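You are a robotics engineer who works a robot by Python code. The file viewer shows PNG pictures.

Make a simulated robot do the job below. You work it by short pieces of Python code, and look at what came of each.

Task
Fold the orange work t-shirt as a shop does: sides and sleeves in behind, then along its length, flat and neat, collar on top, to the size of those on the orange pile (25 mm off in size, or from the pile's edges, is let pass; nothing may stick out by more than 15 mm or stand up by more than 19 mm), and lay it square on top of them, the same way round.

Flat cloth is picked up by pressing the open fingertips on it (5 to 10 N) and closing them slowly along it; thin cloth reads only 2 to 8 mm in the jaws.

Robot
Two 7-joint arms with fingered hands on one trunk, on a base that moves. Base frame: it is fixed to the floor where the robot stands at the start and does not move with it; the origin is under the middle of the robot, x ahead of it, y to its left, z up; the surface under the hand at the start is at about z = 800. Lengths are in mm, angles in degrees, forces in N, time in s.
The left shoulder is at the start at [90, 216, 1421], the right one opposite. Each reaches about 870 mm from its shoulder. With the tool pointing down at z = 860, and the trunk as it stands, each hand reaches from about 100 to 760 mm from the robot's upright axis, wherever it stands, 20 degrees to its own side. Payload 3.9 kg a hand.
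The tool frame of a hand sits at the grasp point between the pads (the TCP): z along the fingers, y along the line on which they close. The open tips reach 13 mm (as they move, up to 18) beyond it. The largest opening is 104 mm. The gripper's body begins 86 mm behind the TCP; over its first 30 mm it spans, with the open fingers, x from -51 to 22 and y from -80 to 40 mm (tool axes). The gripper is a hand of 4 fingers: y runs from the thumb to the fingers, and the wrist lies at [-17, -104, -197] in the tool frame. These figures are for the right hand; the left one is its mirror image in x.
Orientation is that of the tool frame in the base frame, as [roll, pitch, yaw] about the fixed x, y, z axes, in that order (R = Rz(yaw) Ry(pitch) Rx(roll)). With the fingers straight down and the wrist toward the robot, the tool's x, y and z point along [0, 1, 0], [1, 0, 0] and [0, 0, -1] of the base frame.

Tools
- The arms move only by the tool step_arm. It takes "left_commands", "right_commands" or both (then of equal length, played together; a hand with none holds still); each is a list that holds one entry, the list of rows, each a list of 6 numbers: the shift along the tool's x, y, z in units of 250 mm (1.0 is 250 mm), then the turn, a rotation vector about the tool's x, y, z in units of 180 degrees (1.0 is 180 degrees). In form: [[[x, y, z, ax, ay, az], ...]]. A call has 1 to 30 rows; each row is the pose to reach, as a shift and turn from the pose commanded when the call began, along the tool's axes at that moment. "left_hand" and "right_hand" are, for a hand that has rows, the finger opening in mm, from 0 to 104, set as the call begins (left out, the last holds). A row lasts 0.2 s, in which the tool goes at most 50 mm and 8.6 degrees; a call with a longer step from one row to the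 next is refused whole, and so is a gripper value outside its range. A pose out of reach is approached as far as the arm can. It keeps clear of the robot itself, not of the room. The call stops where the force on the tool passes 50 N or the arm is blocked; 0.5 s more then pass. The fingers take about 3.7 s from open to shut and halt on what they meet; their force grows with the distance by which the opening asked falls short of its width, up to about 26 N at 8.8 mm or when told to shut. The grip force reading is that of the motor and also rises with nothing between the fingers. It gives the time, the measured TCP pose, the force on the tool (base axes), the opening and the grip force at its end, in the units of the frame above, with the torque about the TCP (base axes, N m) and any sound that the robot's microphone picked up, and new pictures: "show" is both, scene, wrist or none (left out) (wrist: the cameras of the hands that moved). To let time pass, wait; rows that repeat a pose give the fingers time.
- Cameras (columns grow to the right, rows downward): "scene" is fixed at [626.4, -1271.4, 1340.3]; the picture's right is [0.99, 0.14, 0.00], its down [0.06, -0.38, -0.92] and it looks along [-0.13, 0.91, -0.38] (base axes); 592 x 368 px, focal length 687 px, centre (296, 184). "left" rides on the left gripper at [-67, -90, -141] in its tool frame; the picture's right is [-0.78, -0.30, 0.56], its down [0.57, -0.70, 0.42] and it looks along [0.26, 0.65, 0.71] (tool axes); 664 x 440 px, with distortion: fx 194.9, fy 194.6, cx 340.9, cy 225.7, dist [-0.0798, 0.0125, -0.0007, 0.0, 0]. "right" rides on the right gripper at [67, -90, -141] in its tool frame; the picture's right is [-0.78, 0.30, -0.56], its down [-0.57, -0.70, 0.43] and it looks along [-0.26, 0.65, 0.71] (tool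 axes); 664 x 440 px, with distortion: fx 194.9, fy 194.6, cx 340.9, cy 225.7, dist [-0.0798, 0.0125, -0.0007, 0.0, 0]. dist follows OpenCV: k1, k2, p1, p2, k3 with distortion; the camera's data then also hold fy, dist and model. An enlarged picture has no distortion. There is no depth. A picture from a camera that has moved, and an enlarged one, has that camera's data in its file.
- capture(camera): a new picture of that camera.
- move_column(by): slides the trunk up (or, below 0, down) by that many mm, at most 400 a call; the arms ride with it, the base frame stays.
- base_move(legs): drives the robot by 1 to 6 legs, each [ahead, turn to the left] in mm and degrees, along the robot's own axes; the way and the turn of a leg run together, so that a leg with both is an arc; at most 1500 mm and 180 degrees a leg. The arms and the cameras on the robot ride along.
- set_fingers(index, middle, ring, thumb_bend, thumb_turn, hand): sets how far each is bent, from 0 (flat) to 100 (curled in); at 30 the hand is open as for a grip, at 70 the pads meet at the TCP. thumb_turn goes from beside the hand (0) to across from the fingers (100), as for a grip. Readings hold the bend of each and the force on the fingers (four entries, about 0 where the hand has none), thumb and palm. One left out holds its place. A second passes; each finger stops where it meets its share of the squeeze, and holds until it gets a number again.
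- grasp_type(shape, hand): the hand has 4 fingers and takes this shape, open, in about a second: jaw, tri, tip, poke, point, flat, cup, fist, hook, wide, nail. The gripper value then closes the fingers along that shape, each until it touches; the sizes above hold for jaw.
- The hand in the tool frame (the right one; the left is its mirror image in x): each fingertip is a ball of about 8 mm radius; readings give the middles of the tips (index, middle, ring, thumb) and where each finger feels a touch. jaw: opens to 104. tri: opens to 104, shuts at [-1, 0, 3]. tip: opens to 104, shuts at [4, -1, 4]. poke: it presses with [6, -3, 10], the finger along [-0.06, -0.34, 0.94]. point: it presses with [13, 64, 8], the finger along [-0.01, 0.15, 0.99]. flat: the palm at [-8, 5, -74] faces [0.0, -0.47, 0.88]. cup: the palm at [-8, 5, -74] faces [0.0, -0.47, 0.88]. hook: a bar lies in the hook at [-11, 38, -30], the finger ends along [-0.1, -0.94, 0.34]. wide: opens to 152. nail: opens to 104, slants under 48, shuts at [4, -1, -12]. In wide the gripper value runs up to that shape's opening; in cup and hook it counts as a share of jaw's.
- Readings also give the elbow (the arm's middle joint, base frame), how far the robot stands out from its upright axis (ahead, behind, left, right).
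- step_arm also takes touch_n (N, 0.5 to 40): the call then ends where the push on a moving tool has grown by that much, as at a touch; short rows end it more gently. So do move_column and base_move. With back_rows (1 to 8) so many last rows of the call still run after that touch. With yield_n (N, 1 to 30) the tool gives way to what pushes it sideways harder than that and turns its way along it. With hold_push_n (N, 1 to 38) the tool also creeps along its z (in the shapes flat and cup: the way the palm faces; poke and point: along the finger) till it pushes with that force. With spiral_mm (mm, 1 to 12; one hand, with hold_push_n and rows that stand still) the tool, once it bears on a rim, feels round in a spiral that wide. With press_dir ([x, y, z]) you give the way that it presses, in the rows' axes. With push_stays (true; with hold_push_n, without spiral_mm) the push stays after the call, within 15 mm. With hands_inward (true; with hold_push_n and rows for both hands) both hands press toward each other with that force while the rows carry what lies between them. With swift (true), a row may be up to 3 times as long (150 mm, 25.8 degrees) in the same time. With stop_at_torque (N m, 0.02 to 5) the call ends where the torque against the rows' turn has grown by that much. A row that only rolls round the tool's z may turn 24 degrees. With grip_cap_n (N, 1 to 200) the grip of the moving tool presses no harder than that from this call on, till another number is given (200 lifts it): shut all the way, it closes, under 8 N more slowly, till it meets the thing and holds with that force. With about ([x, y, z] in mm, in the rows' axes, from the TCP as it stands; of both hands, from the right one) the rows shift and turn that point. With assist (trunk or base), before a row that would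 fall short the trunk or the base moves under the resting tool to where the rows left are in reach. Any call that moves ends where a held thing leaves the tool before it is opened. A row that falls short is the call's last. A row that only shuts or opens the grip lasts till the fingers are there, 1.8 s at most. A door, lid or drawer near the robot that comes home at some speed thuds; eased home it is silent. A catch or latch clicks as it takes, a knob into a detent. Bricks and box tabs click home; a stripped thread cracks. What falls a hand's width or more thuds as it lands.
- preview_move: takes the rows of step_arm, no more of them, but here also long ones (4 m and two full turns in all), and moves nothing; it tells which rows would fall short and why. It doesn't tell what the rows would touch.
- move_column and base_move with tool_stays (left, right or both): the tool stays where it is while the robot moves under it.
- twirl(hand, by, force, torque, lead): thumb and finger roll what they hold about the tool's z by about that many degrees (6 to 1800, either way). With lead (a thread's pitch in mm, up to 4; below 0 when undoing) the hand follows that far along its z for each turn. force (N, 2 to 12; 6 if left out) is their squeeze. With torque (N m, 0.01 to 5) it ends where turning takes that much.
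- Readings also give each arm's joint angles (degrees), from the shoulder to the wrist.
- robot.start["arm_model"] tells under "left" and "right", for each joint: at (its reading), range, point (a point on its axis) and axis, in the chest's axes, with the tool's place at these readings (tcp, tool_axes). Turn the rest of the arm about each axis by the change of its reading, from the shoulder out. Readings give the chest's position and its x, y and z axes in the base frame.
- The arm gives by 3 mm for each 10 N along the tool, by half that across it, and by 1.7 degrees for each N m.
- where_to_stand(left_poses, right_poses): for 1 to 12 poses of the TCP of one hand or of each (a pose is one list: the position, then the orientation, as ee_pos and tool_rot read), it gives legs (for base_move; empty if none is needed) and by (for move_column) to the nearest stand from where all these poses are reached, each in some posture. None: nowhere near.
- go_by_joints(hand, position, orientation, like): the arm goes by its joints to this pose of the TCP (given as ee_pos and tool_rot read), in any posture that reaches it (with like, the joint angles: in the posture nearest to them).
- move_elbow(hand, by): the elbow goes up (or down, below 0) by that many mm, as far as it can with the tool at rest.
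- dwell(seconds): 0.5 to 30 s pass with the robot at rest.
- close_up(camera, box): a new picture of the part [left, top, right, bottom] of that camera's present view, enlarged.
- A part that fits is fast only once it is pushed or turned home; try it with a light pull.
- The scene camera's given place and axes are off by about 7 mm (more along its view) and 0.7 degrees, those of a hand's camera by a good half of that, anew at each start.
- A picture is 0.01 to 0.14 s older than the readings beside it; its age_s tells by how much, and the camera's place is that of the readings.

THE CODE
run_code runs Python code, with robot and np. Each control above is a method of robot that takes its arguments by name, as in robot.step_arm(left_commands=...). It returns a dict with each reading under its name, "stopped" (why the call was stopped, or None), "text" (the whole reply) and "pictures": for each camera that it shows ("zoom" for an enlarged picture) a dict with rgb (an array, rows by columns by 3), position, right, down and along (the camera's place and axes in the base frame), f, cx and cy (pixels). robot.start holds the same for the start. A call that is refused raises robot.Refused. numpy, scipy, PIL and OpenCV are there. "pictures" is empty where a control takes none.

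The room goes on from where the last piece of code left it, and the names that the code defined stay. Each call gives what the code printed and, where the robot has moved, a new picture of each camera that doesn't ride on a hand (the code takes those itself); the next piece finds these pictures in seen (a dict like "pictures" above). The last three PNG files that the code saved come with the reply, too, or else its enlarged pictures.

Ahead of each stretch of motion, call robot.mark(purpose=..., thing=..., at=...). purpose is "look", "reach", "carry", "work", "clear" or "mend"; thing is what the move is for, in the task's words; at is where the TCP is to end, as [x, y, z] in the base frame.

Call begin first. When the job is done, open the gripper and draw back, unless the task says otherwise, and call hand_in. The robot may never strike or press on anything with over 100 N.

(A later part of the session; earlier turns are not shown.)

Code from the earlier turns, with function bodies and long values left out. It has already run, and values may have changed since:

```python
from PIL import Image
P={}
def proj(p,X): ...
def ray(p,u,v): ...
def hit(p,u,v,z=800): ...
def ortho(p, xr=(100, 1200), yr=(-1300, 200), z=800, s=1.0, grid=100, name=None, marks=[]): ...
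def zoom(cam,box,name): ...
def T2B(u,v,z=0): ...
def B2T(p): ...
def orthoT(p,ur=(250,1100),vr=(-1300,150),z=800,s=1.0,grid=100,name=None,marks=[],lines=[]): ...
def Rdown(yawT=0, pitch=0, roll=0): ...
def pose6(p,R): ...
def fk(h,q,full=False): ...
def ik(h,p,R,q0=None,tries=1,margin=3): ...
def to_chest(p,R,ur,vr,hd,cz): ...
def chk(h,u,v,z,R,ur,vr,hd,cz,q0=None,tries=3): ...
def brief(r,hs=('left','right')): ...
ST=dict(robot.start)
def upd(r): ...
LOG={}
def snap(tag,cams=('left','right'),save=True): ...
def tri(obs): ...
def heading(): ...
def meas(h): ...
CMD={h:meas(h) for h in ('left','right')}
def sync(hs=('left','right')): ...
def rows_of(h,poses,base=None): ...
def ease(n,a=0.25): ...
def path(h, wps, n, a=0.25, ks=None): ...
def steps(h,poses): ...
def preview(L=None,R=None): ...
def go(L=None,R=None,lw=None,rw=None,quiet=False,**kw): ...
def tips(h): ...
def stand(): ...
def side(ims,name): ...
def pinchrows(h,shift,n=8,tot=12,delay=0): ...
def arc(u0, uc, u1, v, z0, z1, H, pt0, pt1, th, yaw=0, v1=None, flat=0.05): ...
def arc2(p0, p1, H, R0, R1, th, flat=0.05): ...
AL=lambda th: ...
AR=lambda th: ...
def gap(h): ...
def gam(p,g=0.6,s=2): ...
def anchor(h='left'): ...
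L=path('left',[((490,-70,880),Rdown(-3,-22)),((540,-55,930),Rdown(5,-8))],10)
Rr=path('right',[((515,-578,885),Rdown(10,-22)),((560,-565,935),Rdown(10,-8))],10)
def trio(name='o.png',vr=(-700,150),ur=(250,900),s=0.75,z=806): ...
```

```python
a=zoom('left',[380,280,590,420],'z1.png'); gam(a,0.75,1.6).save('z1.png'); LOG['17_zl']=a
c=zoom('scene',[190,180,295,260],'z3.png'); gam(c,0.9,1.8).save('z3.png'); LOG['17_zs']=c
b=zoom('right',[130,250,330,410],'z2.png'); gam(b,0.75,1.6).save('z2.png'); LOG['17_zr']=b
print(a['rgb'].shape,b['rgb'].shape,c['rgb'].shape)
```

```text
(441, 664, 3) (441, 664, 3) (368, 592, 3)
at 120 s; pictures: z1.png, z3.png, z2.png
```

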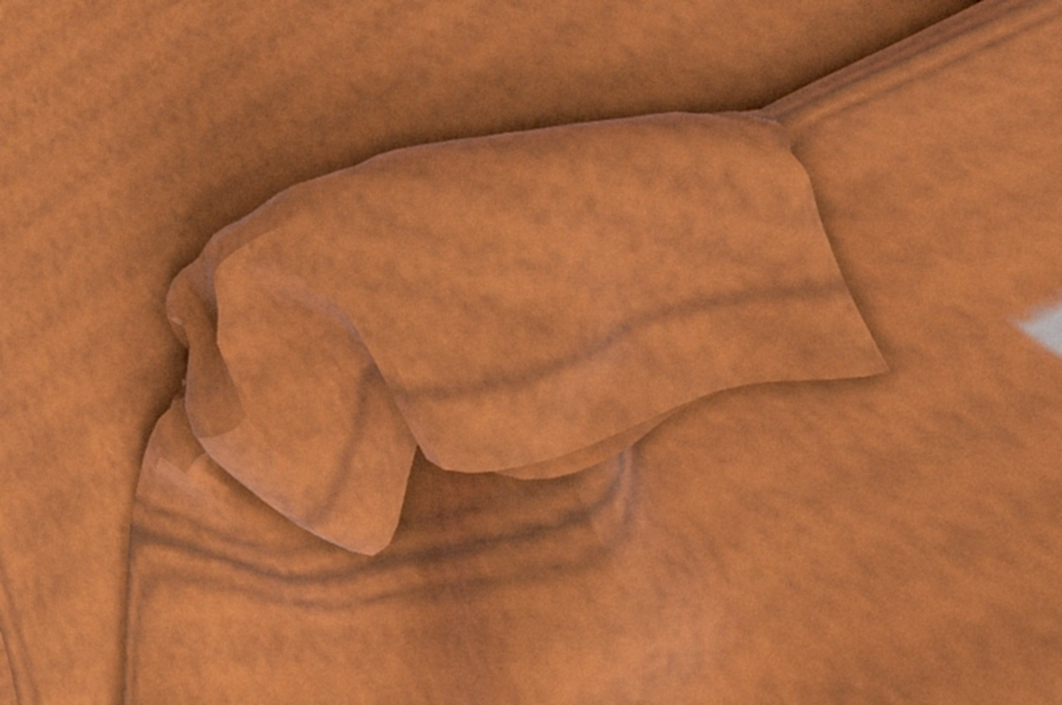

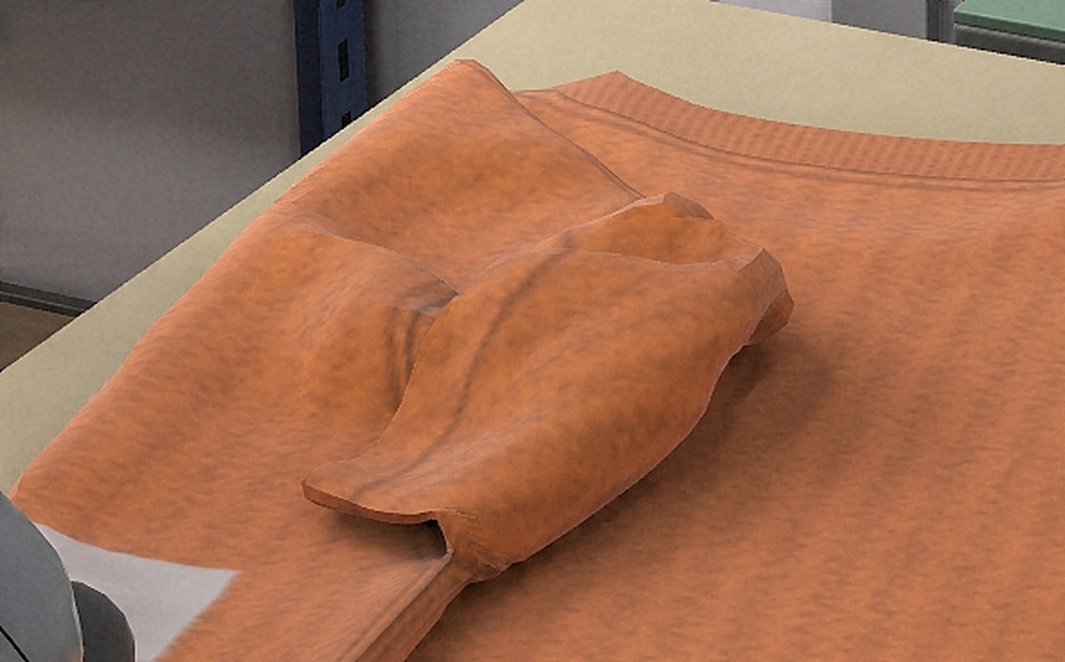

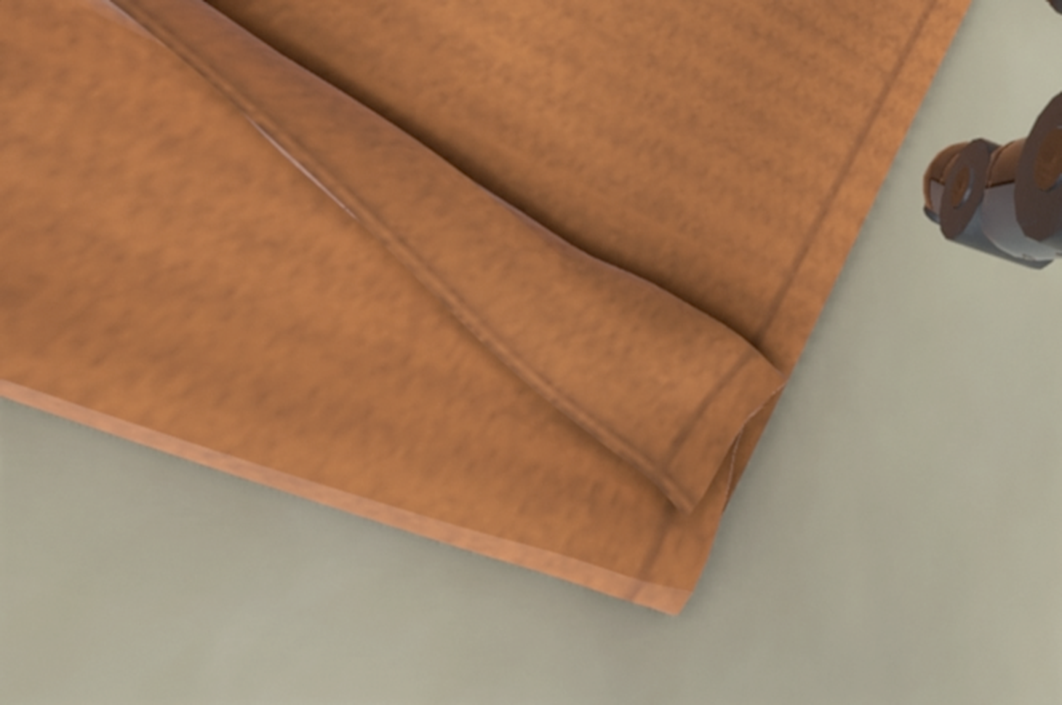

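```python
def T_(l,s): return tri([('17_zl',l[0]/1.6,l[1]/1.6),('17_zs',s[0]/1.8,s[1]/1.8)])
print('cuff corner',T_((888,372),(304,483)))
print('armpit',T_((770,112),(480,572)))
print('stripe corner',T_((1013,322),(237,572)))
print('cuff mid',T_((445,468),(455,295)),T_((445,468),(550,238)),T_((445,468),(500,265)))
print('tip',T_((375,553),(550,238)),T_((375,553),(640,198)),T_((375,553),(590,220)))
print('lump',T_((218,265),(765,250)),T_((170,295),(792,298)),T_((195,435),(670,194)))
for z in (810,818,826):
    print(z,[B2T(hit(LOG['17_zr'],u/1.6,v/1.6,z)).round().tolist() for u,v in [(690,510),(540,390),(360,220),(783,378),(678,613)]])
print([B2T(hit(LOG['17_zl'],u/1.6,v/1.6,822)).round().tolist() for u,v in [(888,372),(720,392),(600,460),(445,468),(375,553),(600,120),(380,160)]])
print([B2T(hit(LOG['17_zl'],u/1.6,v/1.6,808)).round().tolist() for u,v in [(140,530),(350,590),(600,550),(630,480)]])
```

```text
cuff corner (array([ 406.8, -179. ,  819. ]), [1.6, 1.6])
armpit (array([ 451.5, -192.7,  815.2]), [3.9, 3.9])
stripe corner (array([ 406.2, -203.2,  810.1]), [0.5, 0.5])
cuff mid (array([ 404.7, -101.3,  825.6]), [3.2, 3.2]) (array([417.5, -99.9, 842.5]), [5.5, 5.5]) (array([ 410.9, -100.7,  834.4]), [0.9, 0.9])
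tip (array([404.7, -77.5, 830.9]), [6.2, 6.2]) (array([417.4, -77.5, 844.7]), [14.7, 14.7]) (array([410.3, -77.5, 837.1]), [10.0, 10.0])
lump (array([457.8, -75.2, 835.5]), [3.5, 3.5]) (array([453.7, -55.3, 814.8]), [4.2, 4.2]) (array([426.6, -53.6, 834.1]), [1.7, 1.7])
810 [[445.0, -607.0, 810.0], [447.0, -550.0, 810.0], [453.0, -481.0, 810.0], [484.0, -608.0, 810.0], [426.0, -621.0, 810.0]]
818 [[446.0, -604.0, 818.0], [448.0, -548.0, 818.0], [454.0, -482.0, 818.0], [484.0, -605.0, 818.0], [427.0, -618.0, 818.0]]
826 [[447.0, -601.0, 826.0], [449.0, -547.0, 826.0], [454.0, -483.0, 826.0], [484.0, -602.0, 826.0], [429.0, -615.0, 826.0]]
[[406.0, -179.0, 822.0], [409.0, -154.0, 822.0], [403.0, -128.0, 822.0], [407.0, -100.0, 822.0], [396.0, -78.0, 822.0], [457.0, -166.0, 822.0], [463.0, -121.0, 822.0]]
[[404.0, -23.0, 808.0], [386.0, -66.0, 808.0], [385.0, -118.0, 808.0], [395.0, -131.0, 808.0]]
at 120 s; pictures: none, as the robot has not moved
```

```python
def tcp_for(tip_uvz,R,local): return tuple(np.array(tip_uvz,float)-B2T(R@np.array(local,float)))
RL=Rdown(0,33); RR_=Rdown(8,25)
pl=tcp_for((380,-74,816),RL,(0,-24,3)); pr=tcp_for((433,-586,819),RR_,(0,-31,3))
print(np.round(pl),np.round(pr))
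L=path('left',[((pl[0]+15,pl[1],pl[2]+55),Rdown(0,25)),(pl,RL)],16)
Rr=path('right',[((pr[0]+10,pr[1],pr[2]+45),Rdown(8,20)),(pr,RR_)],16)
preview(L,Rr)
```

```text
[398. -74. 832.] [ 460. -582.  835.]
L steps [18.8  3.6]
R steps [15.4  3. ]
every row is in reach
left fingertips at the last pose, as now bent (base frame): [[389.0, -194.0, 842.0], [394.0, -174.0, 841.0], [398.0, -153.0, 845.0], [340.0, -170.0, 809.0]]
right fingertips at the last pose, as now bent (base frame): [[318.0, -677.0, 844.0], [316.0, -698.0, 845.0], [311.0, -718.0, 848.0], [261.0, -680.0, 819.0]]
at 120 s; pictures: scene
```

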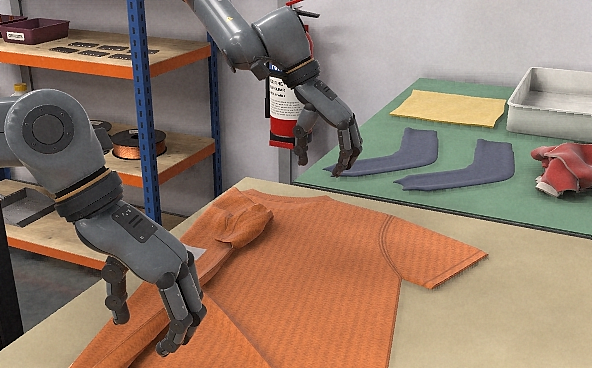

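```python
sync()
robot.mark(purpose='mend',thing='turned-back cuff and side edge of the orange work t-shirt',at=[float(x) for x in T2B(400,-74,834)])
pl=tcp_for((379,-74,817),RL,(0,-27,3))
L=path('left',[((pl[0]+15,pl[1],pl[2]+55),Rdown(0,25)),(pl,RL)],16)
Rr=path('right',[((pr[0]+10,pr[1],pr[2]+45),Rdown(8,20)),(pr,RR_)],16)
r=go(L,Rr,lw=38)
print(tips('left'),tips('right'))
a=zoom('left',[290,190,470,320],'z1.png'); b=zoom('right',[230,200,410,330],'z2.png'); c=zoom('scene',[180,165,300,255],'z3.png')
```

```text
t 123.7 stopped None robot [-6.1, -394.7, -16.4] chest z 1397.5
  left uvz [399.  -73.8 834.9] rot [147.1, -0.1, 74.3] F [0.4, 0.2, 0.5] w 37.8 g 0.1 q [-45.5, -2.8, 3.3, 88.6, -35.1, 29.5, 30.8]
  right uvz [ 459.3 -582.   834.9] rot [155.0, 0.0, 82.5] F [0.0, -1.2, -0.4] w 43.7 g 0.1 q [-39.7, -0.5, -12.0, 92.1, -49.4, 10.0, 40.3]
  >> ["left joints allow a turn about the tool's z of: [300.0, 0.0]", "right joints allow a turn about the tool's z of: [0.0, -320.0]"]
[[423.3 -82.5 845.4]
 [424.  -62.3 845.4]
 [422.3 -41.5 848.8]
 [378.  -74.7 817.7]] [[ 486.8 -569.   843.9]
 [ 489.9 -589.1  844. ]
 [ 490.8 -609.2  847.7]
 [ 432.4 -585.   818.1]]
at 124 s; pictures: scene, z1.png, z2.png, z3.png
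```

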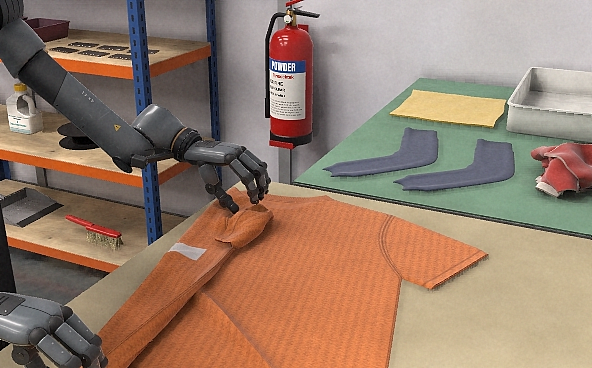

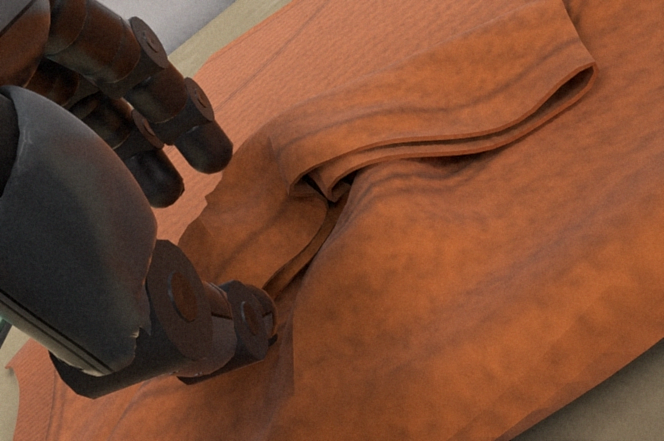

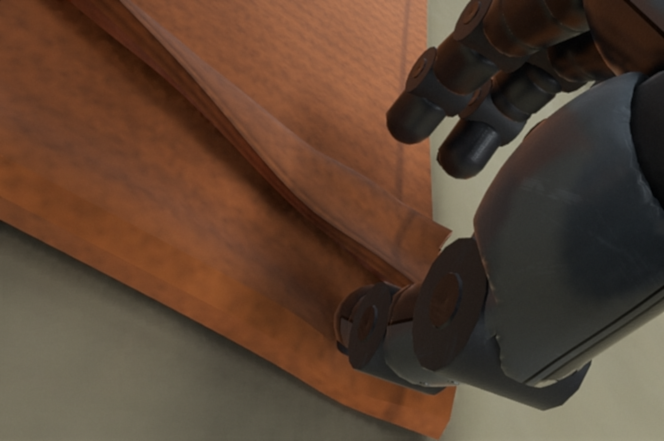

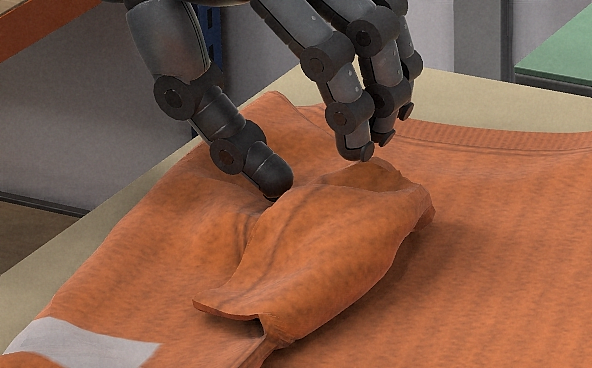

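```python
LOG['18_zl']=a; LOG['18_zr']=b; LOG['18_zs']=c
def T2_(l,n): return tri([('17_zl',l[0]/1.6,l[1]/1.6),('18_zl',n[0],n[1])])
print('corner',T2_((888,372),(594,64)))
print('cuff mid',T2_((445,468),(290,192)),'lower layer',T2_((520,478),(335,195)))
for l in [(410,460),(400,510),(390,540),(375,553)]:
    print(l,[T2_(l,n) for n in [(325,210),(295,255),(265,288)]])
print('cuff 2/3',T2_((620,435),(400,140)))
def T3_(l,n): return tri([('17_zr',l[0]/1.6,l[1]/1.6),('18_zr',n[0],n[1])])
print('strip fold corner',T3_((783,378),(450,232)),'crease corner',T3_((678,613),(443,438)))
for l in [(660,478),(620,445),(540,390)]:
    print(l,[T3_(l,n) for n in [(410,280),(380,262),(300,205)]])
```

```text
corner (array([ 402.8, -182.8,  811.3]), [1.5, 1.5])
cuff mid (array([ 408. , -100.8,  826.3]), [0.6, 0.6]) lower layer (array([ 402.3, -112.1,  820.7]), [0.1, 0.1])
(410, 460) [(array([408.6, -99.4, 815.7]), [6.4, 6.4]), (array([405.8, -91.5, 809.5]), [0.7, 0.7]), (array([403.2, -85.1, 806.9]), [7.0, 7.0])]
(400, 510) [(array([402.7, -96.9, 819.6]), [10.2, 10.2]), (array([400. , -89. , 813.3]), [3.5, 3.5]), (array([397.6, -82.6, 810.3]), [2.6, 2.6])]
(390, 540) [(array([399.4, -95. , 822. ]), [12.8, 12.8]), (array([396.9, -87.2, 815.5]), [6.3, 6.3]), (array([394.6, -80.7, 812.4]), [0.4, 0.4])]
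(375, 553) [(array([398.5, -93.2, 823. ]), [14.9, 14.9]), (array([396.1, -85.2, 816.4]), [8.4, 8.4]), (array([393.9, -78.7, 813.1]), [2.6, 2.6])]
cuff 2/3 (array([ 405.7, -134.2,  822. ]), [0.7, 0.7])
strip fold corner (array([ 483.5, -604.9,  823.8]), [1.7, 1.7]) crease corner (array([ 425.4, -621.9,  809.5]), [0.8, 0.8])
(660, 478) [(array([ 447.8, -591.9,  825. ]), [2.7, 2.7]), (array([ 448.6, -587.4,  823.9]), [2.0, 2.0]), (array([ 448.4, -572.9,  827.1]), [15.0, 15.0])]
(620, 445) [(array([ 446.6, -584. ,  825.5]), [9.8, 9.8]), (array([ 447.8, -579.9,  823.4]), [5.1, 5.1]), (array([ 449. , -566.4,  823.9]), [8.0, 8.0])]
(540, 390) [(array([ 442.2, -568.4,  830.5]), [22.4, 22.4]), (array([ 444.2, -565. ,  827. ]), [18.1, 18.1]), (array([ 447.7, -553.2,  822.5]), [5.3, 5.3])]
at 124 s; pictures: none, as the robot has not moved
```

```python
w1=tcp_for((376,-92,818),RL,(0,-27,3)); w2=tcp_for((381,-107,812),RL,(0,-27,3)); w3=tcp_for((404,-107,811),RL,(0,-27,3))
L=path('left',[(w1,RL),(w2,RL),(w3,RL)],10)
Rr=path('right',[(tcp_for((440,-584,816),RR_,(0,-31,3)),RR_),(tcp_for((450,-582,816),RR_,(0,-31,3)),RR_)],10)
r=go(L,Rr,rw=36)
print(tips('left'),tips('right'))
a=zoom('left',[290,190,470,320],'z1.png'); b=zoom('right',[230,200,410,330],'z2.png'); c=zoom('scene',[180,165,300,255],'z3.png')
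```

```text
t 126.2 stopped None robot [-6.1, -394.7, -16.4] chest z 1396.8
  left uvz [ 423.7 -106.6  828.8] rot [147.2, -0.2, 74.2] F [-0.1, 0.0, 0.3] w 37.8 g 0.1 q [-44.1, -0.5, -4.8, 90.7, -20.7, 22.3, 17.3]
  right uvz [ 476.  -578.3  831.4] rot [155.0, 0.0, 82.5] F [-0.5, -1.1, -0.5] w 35.9 g 0.0 q [-36.7, -0.6, -12.2, 90.3, -49.3, 8.5, 40.7]
  >> ["left joints allow a turn about the tool's z of: [310.0, 0.0]", "right joints allow a turn about the tool's z of: [0.0, -320.0]"]
[[ 448.  -115.4  839.2]
 [ 448.7  -95.2  839.3]
 [ 447.   -74.4  842.7]
 [ 402.6 -107.5  811.6]] [[ 500.4 -566.5  838.8]
 [ 503.1 -585.3  839.5]
 [ 503.9 -607.3  842.8]
 [ 452.8 -581.4  817.3]]
at 126 s; pictures: scene, z1.png, z2.png, z3.png
```

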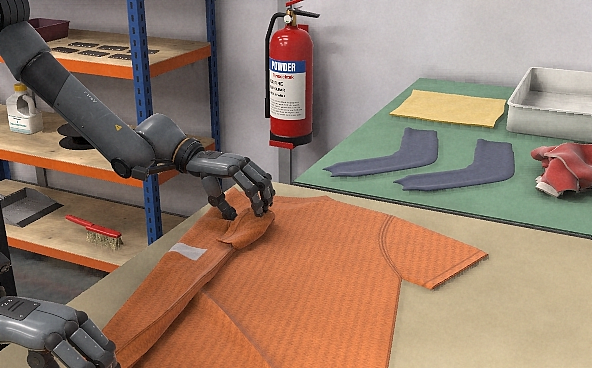

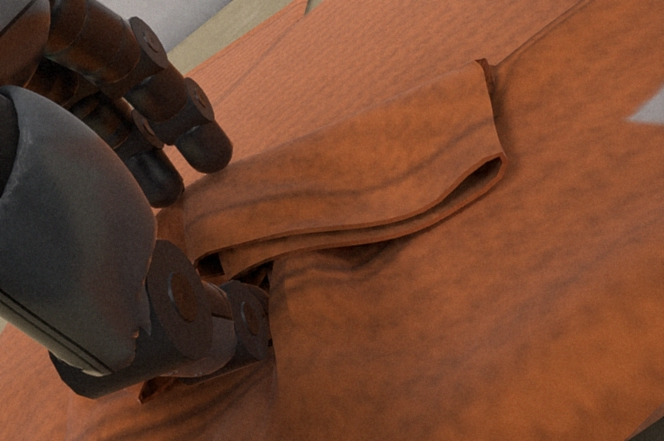

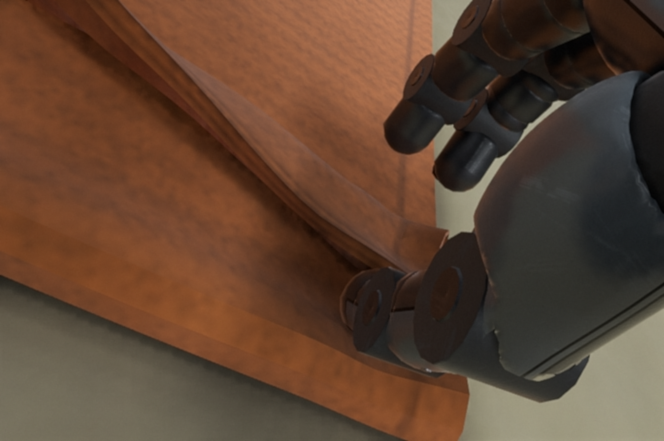

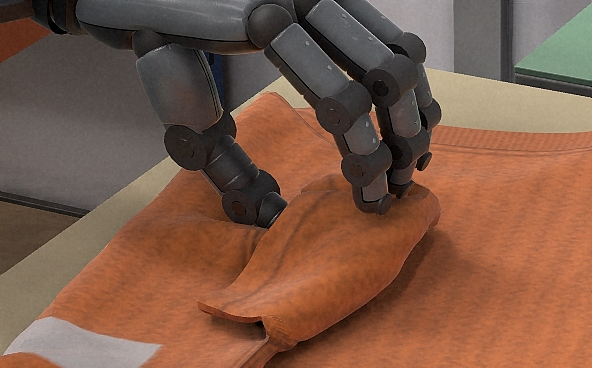

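```python
pL=B2T(CMD['left'][0]); pR=B2T(CMD['right'][0])
L=path('left',[(tuple(pL+[-2,0,5]),RL)],6); Rr=path('right',[(tuple(pR+[-3,0,5]),RR_)],6)
r=go(L+[L[-1]]*3,Rr+[Rr[-1]]*3,lw=0,rw=0,grip_cap_n=14)
print(gap('left'),gap('right'))
a=zoom('left',[290,190,470,320],'z1.png'); b=zoom('right',[230,200,410,330],'z2.png'); c=zoom('scene',[180,165,300,255],'z3.png')
```

```text
t 130.0 stopped None robot [-6.1, -394.7, -16.4] chest z 1396.8
  left uvz [ 421.8 -106.4  833.5] rot [147.2, -0.2, 74.6] F [0.0, -0.1, 0.4] w 0.0 g 13.7 q [-45.0, -0.7, -5.0, 92.0, -20.9, 21.9, 17.5]
  right uvz [ 473.7 -578.6  836.6] rot [155.0, -0.1, 82.6] F [0.0, -1.3, -0.9] w 0.0 g 14.0 q [-37.6, 0.2, -12.8, 91.8, -49.3, 7.9, 41.4]
  >> ["left joints allow a turn about the tool's z of: [310.0, 0.0]", "right joints allow a turn about the tool's z of: [0.0, -320.0]"]
[16.6, 16.9, 30.2] [14.1, 15.1, 29.9]
at 130 s; pictures: scene, z1.png, z2.png, z3.png
```

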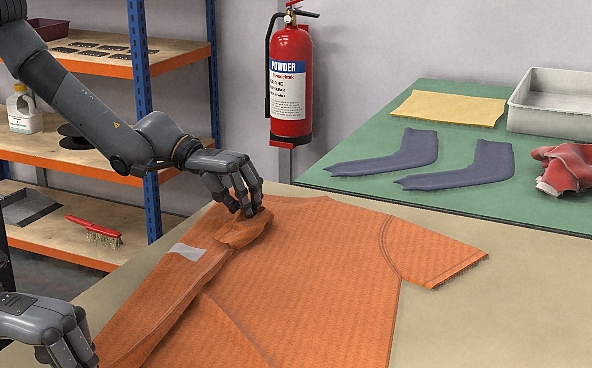

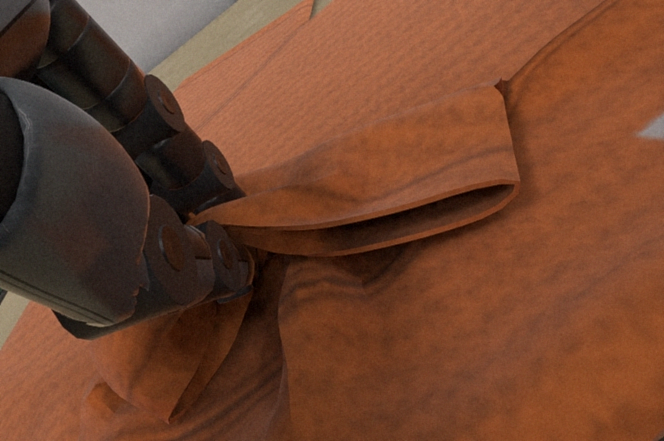

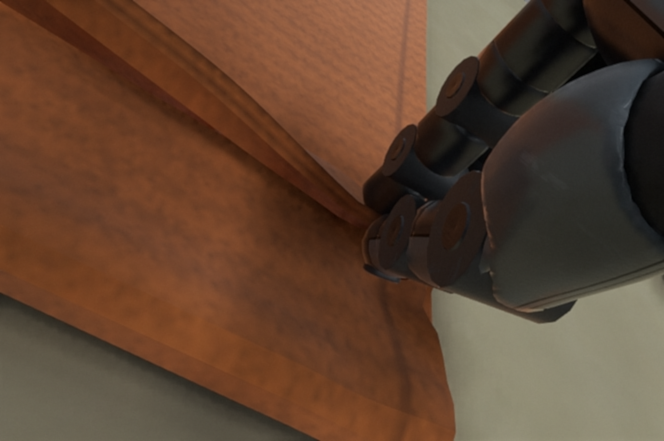

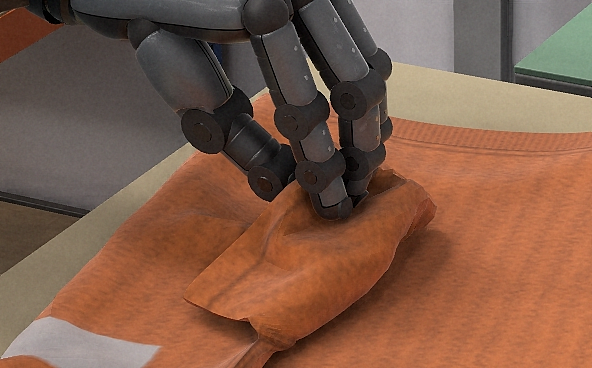

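```python
L=path('left',[((440,-106,868),Rdown(0,20)),((478,-105,880),Rdown(-3,3)),((515,-104,855),Rdown(-8,-15)),((534,-104,822),Rdown(-12,-28))],20)
Rr=path('right',[((480,-578,845),Rdown(8,14)),((494,-578,848),Rdown(9,0)),((508,-578,839),Rdown(10,-14)),((517,-578,827),Rdown(10,-26))],20)
preview(L,Rr)
r=go(L,Rr)
print(gap('left'),gap('right'))
snap('19'); trio()
```

```text
L steps [10.9  4.2]
R steps [4.5 3.4]
every row is in reach
left fingertips at the last pose, as now bent (base frame): [[485.0, -249.0, 817.0], [492.0, -232.0, 817.0], [500.0, -216.0, 822.0], [477.0, -235.0, 824.0]]
right fingertips at the last pose, as now bent (base frame): [[347.0, -688.0, 821.0], [343.0, -706.0, 821.0], [342.0, -724.0, 825.0], [335.0, -694.0, 827.0]]
t 134.6 stopped None robot [-6.1, -394.7, -16.4] chest z 1397.1
  left uvz [ 533.5 -104.1  821.8] rot [-151.9, 0.1, 62.7] F [-0.2, -0.3, 0.3] w 0.0 g 14.2 q [3.6, 38.6, -33.9, 90.7, 32.2, -64.8, 18.8]
  right uvz [ 517.3 -578.6  827.1] rot [-154.3, 0.1, 84.6] F [0.7, 1.9, 1.5] w 0.0 g 13.9 q [7.5, 36.1, -46.7, 95.8, 23.8, -65.7, 35.2]
  >> ["left joints allow a turn about the tool's z of: [80.0, -130.0]", "right joints allow a turn about the tool's z of: [130.0, -110.0]"]
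[15.5, 17.1, 30.2] [14.1, 16.0, 29.9]
at 135 s; pictures: scene, left.png, right.png, o.png
```

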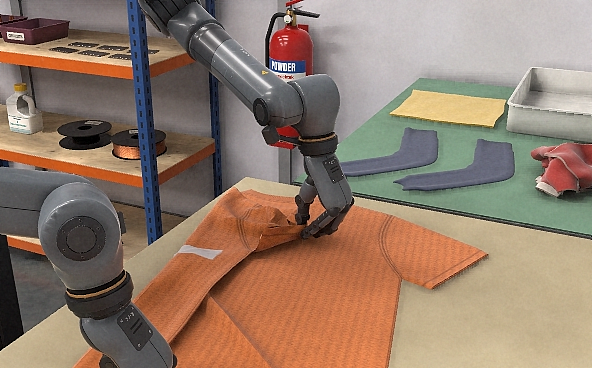

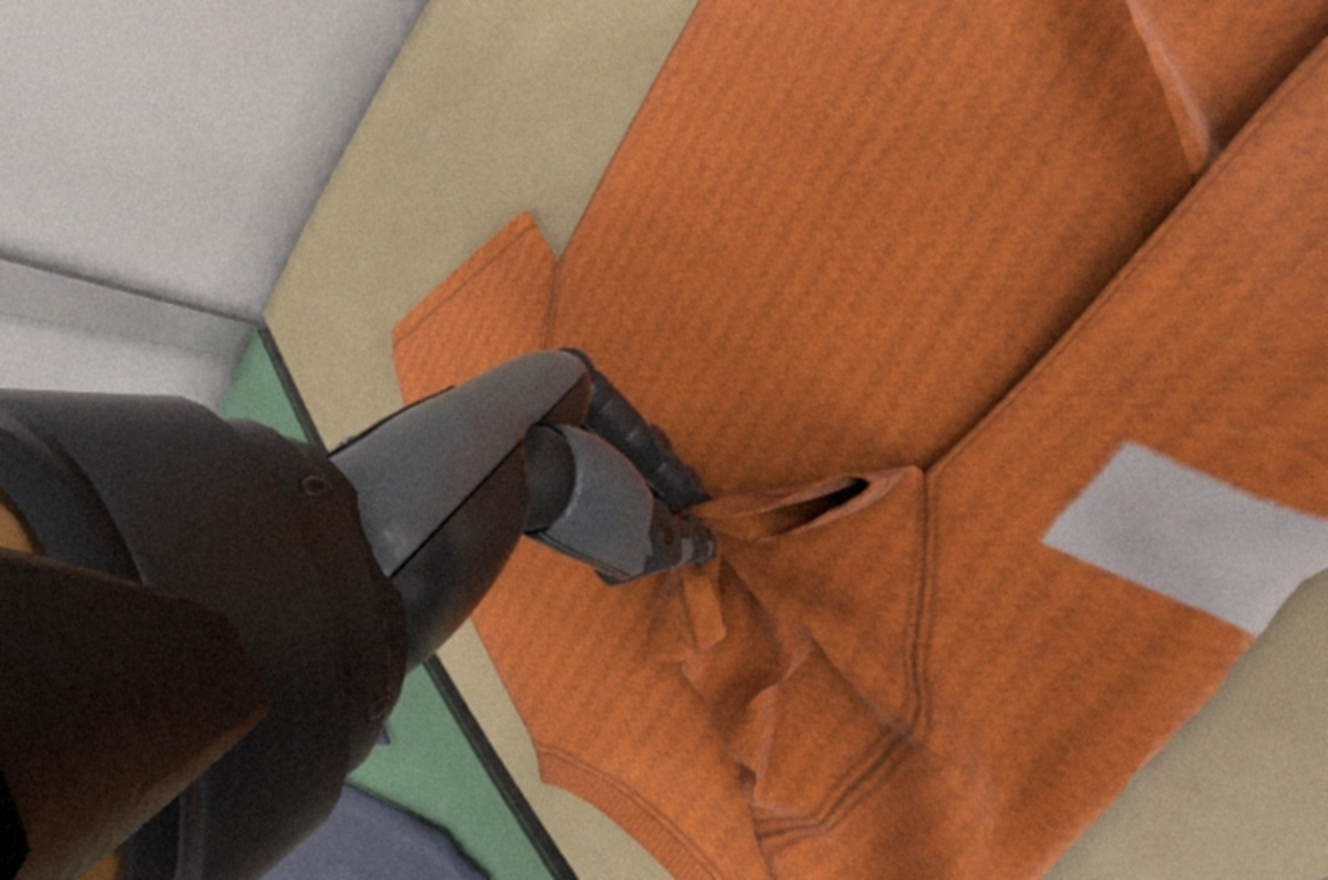

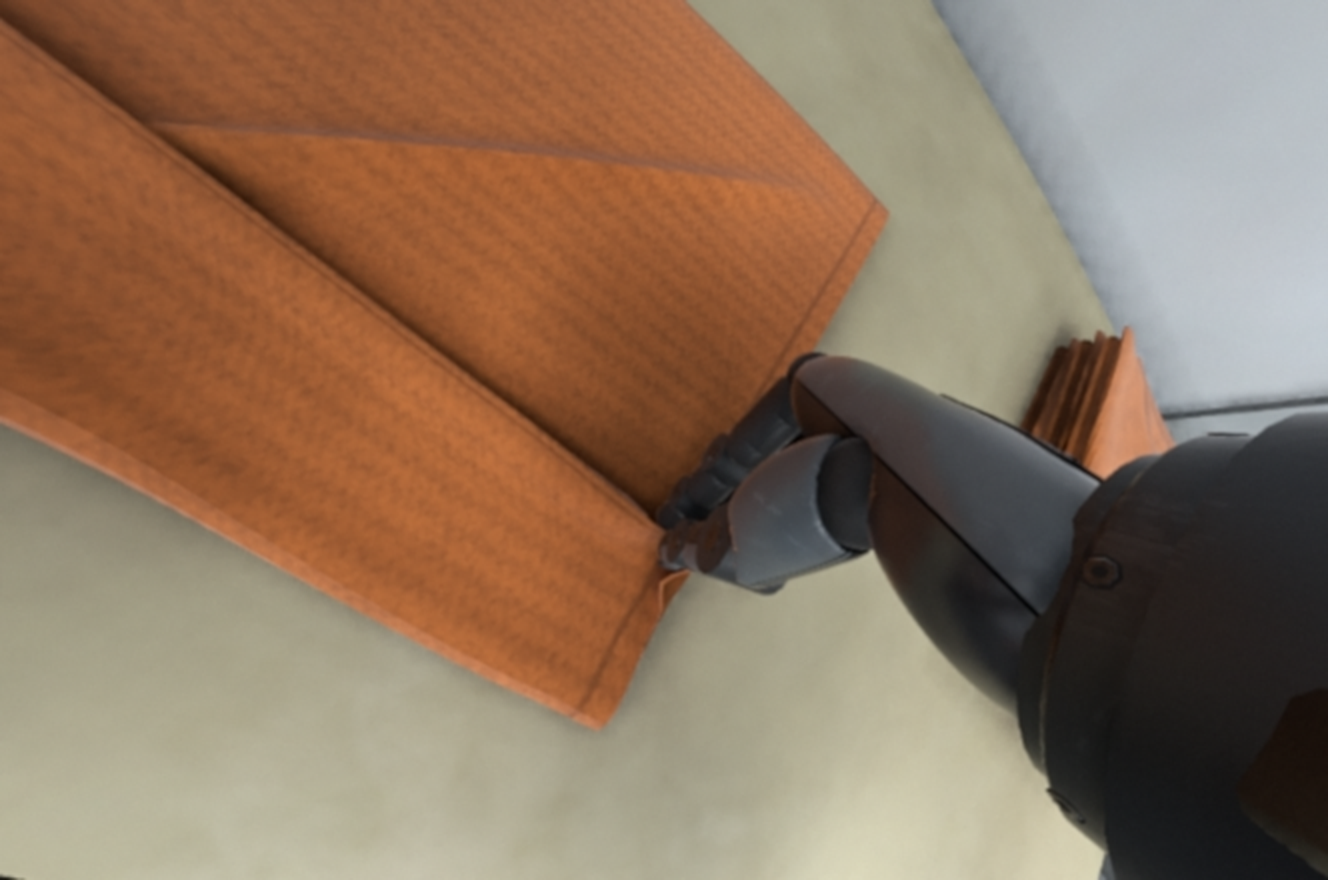

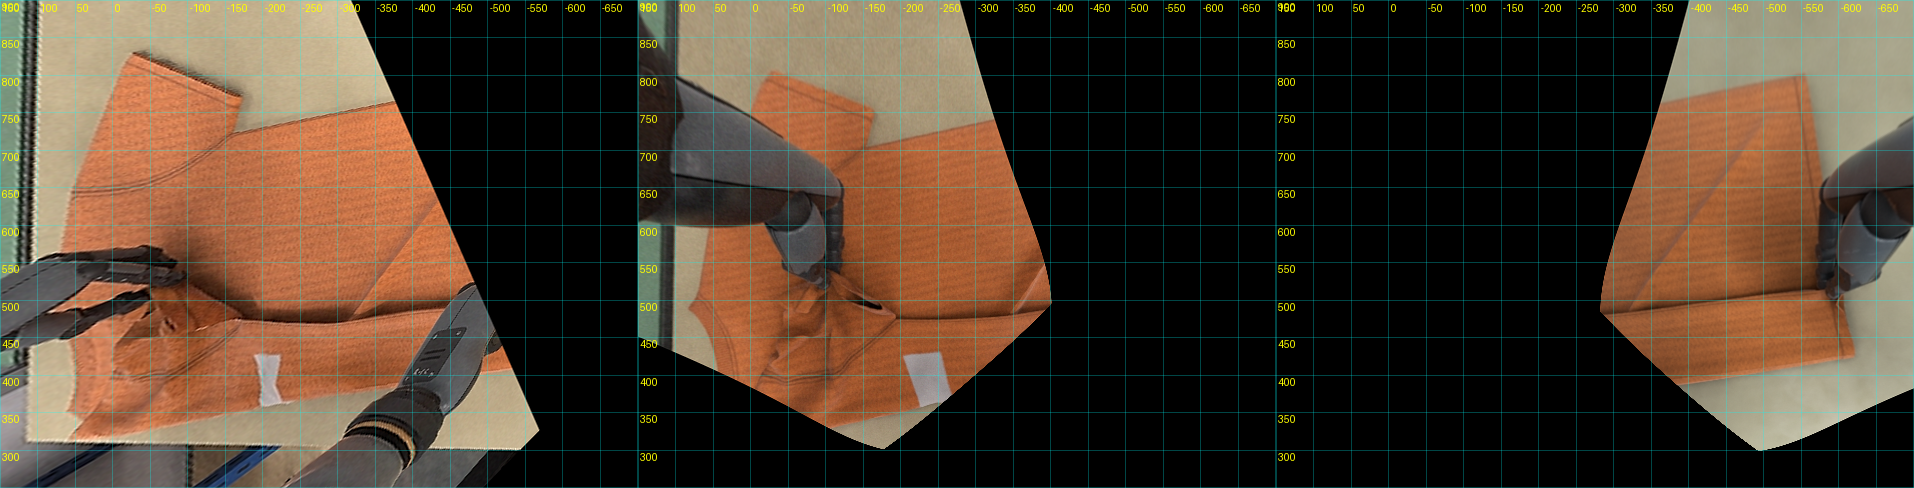

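```python
robot.mark(purpose='clear',thing='near side and sleeve of the orange work t-shirt',at=[float(x) for x in T2B(590,-110,870)])
L=path('left',[((541,-106,824),Rdown(-12,-20))],4); Rr=path('right',[((525,-577,829),Rdown(10,-18))],4)
r=go(L,Rr,lw=32,rw=32,quiet=True)
L=path('left',[((560,-110,820),Rdown(-12,-4)),((585,-115,819),Rdown(-10,6)),((590,-110,850),Rdown(-5,6)),((560,-90,900),Rdown(0,0))],16)
Rr=path('right',[((546,-573,825),Rdown(10,-3)),((572,-569,825),Rdown(10,6)),((590,-562,860),Rdown(10,6)),((640,-550,930),Rdown(10,0))],16)
r=go(L,Rr)
snap('20',save=False); trio()
a=zoom('left',[340,240,620,440],'z1.png'); gam(a,0.75,1.5).save('z1.png'); LOG['20_zl']=a
c=zoom('scene',[190,175,330,275],'z3.png'); gam(c,0.9,1.7).save('z3.png'); LOG['20_zs']=c
Image.open('o.png').save('o2.png')
```

```text
>> ["left joints allow a turn about the tool's z of: [100.0, -140.0]", "right joints allow a turn about the tool's z of: [150.0, -130.0]"]
t 139.9 stopped None robot [-6.1, -394.7, -16.4] chest z 1397.4
  left uvz [558.7 -90.1 900.6] rot [-179.8, -0.2, 74.3] F [0.3, -0.2, 0.2] w 31.9 g 0.1 q [-16.8, 33.0, -18.6, 109.3, 7.6, -48.4, 29.3]
  right uvz [ 640.3 -551.7  929.7] rot [179.6, 0.2, 84.5] F [0.1, 0.5, -0.1] w 31.5 g 0.1 q [10.5, 35.6, -41.8, 100.9, 9.4, -54.0, 41.1]
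  >> ["left joints allow a turn about the tool's z of: [230.0, -100.0]", "right joints allow a turn about the tool's z of: [160.0, -210.0]"]
at 140 s; pictures: scene, z1.png, z3.png, o2.png
```

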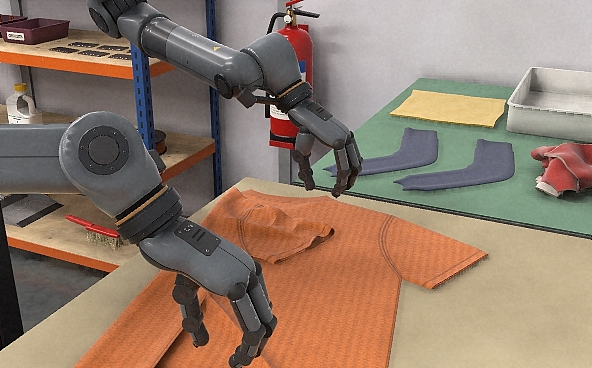

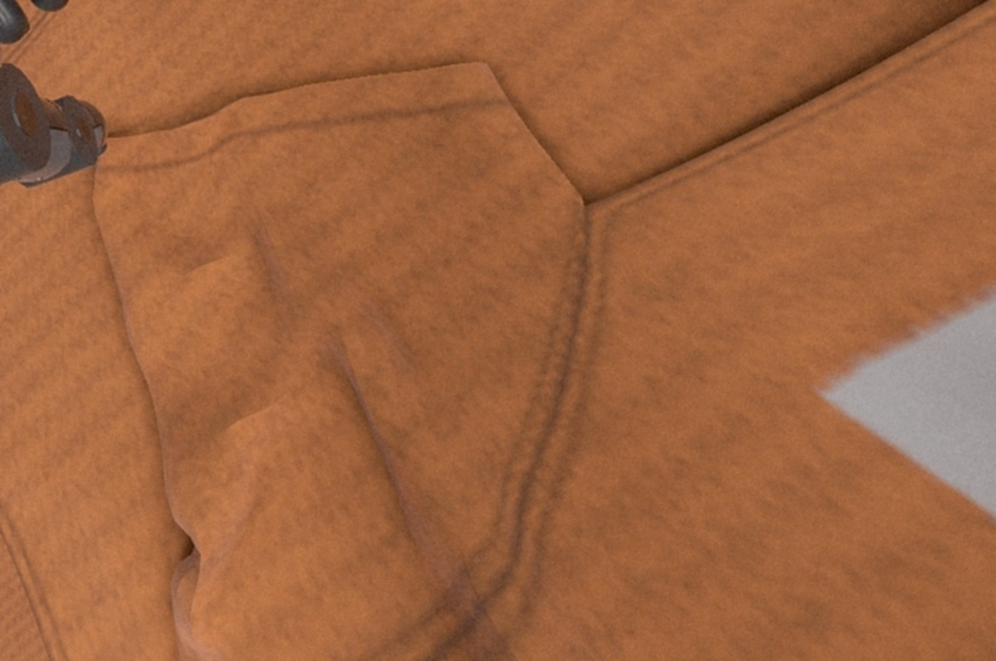

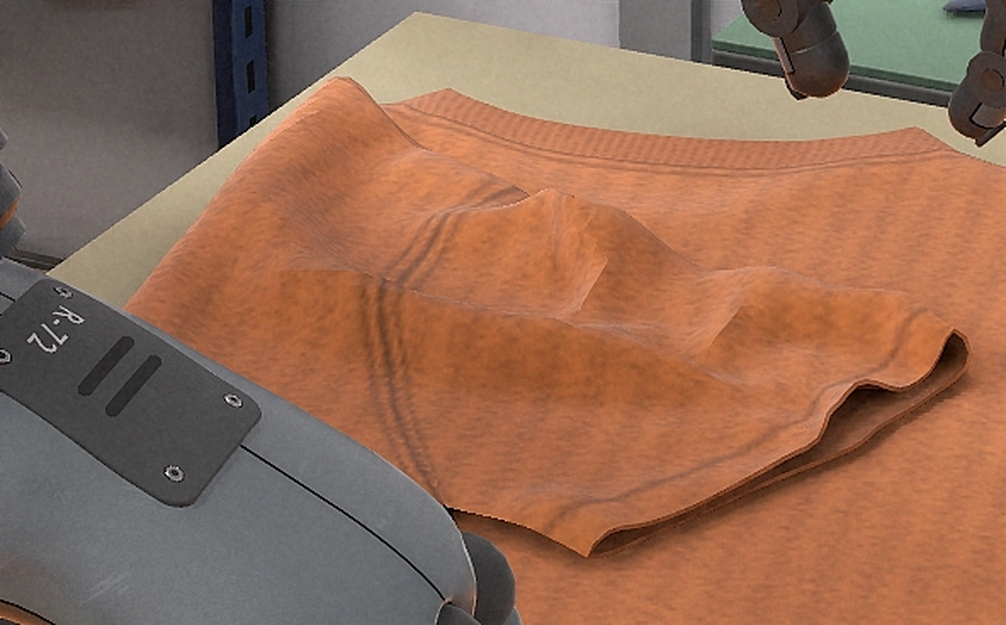

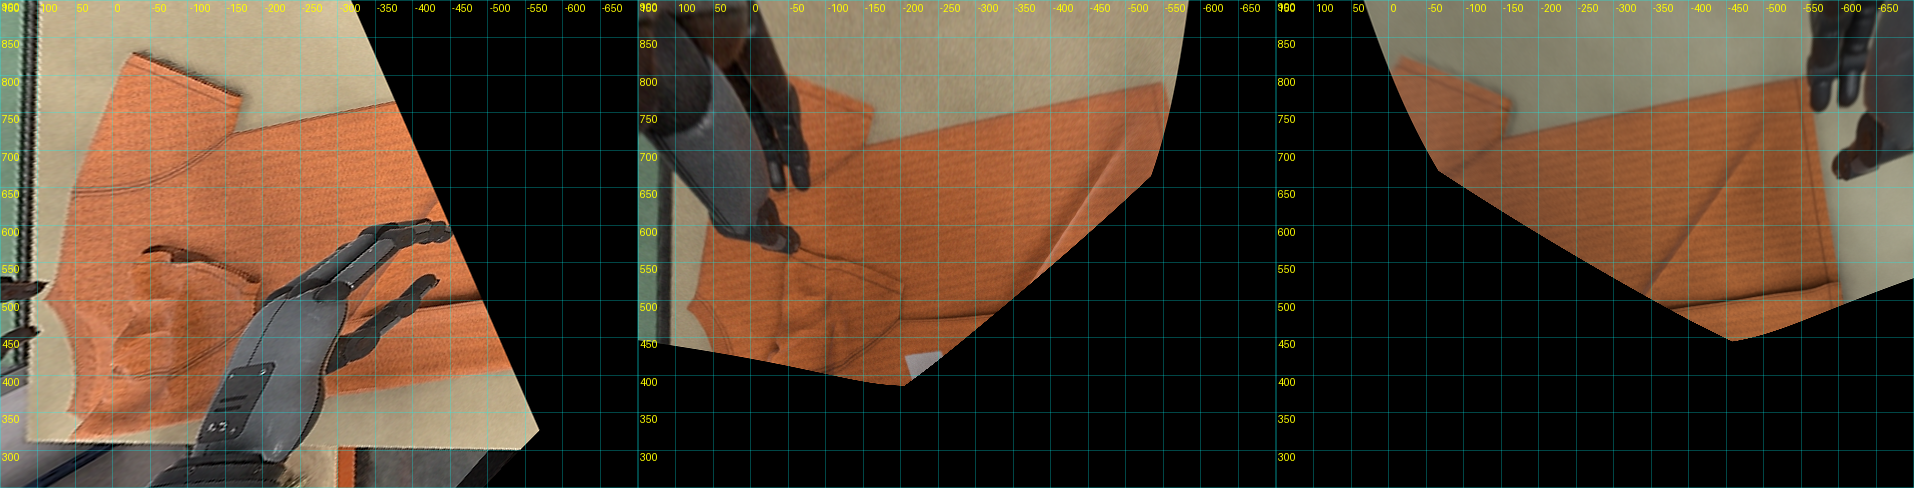

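```python
robot.mark(purpose='work',thing='near shoulder of the orange work t-shirt, smoothing',at=[float(x) for x in T2B(378,-34,814)])
L=path('left',[((410,-68,860),Rdown(8,0)),((392,-66,817),Rdown(10,-0.7))],14)
r=go(L,quiet=True)
r=go([CMD['left']]*3,hold_push_n=2)
p,R=CMD['left']; d=T2B(-13,32,0)
r=go([(p+d*t,R) for t in ease(8)],hold_push_n=2)
L=path('left',[((395,-36,860),Rdown(8,0)),((470,-45,920),Rdown(5,0))],10)
r=go(L)
snap('21',save=False); trio()
a=zoom('left',[340,200,620,440],'z1.png'); gam(a,0.75,1.5).save('z1.png')
c=zoom('scene',[190,175,330,275],'z3.png'); gam(c,0.9,1.7).save('z3.png')
Image.open('o.png').save('o2.png')
```

```text
>> ["left joints allow a turn about the tool's z of: [330.0, -20.0]"]
t 144.0 stopped None robot [-6.1, -394.7, -16.4] chest z 1397.7
  left uvz [391.3 -65.6 816.1] rot [-179.2, 0.0, 84.7] F [0.5, 0.0, 0.3] w 31.9 g 0.0 q [-42.7, 19.9, -14.1, 106.6, -12.6, -28.3, 35.6]
  >> ["left joints allow a turn about the tool's z of: [330.0, -20.0]"]
t 146.0 stopped None robot [-6.1, -394.7, -16.4] chest z 1397.7
  left uvz [377.6 -34.3 812.8] rot [-179.3, 0.0, 84.7] F [0.0, -1.1, 2.0] w 32.1 g 0.1 q [-44.0, 24.0, -12.1, 105.4, -8.2, -24.7, 35.4]
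  >> ["left joints allow a turn about the tool's z of: [320.0, -30.0]"]
t 148.4 stopped None robot [-6.1, -394.7, -16.4] chest z 1397.7
  left uvz [470.1 -44.8 919.1] rot [-179.6, -0.2, 79.6] F [0.2, -0.1, 0.2] w 32.1 g 0.1 q [-35.3, 38.5, -12.3, 121.4, 5.4, -44.0, 34.9]
  >> ["left joints allow a turn about the tool's z of: [50.0, -90.0]"]
at 148 s; pictures: scene, z1.png, z3.png, o2.png
```

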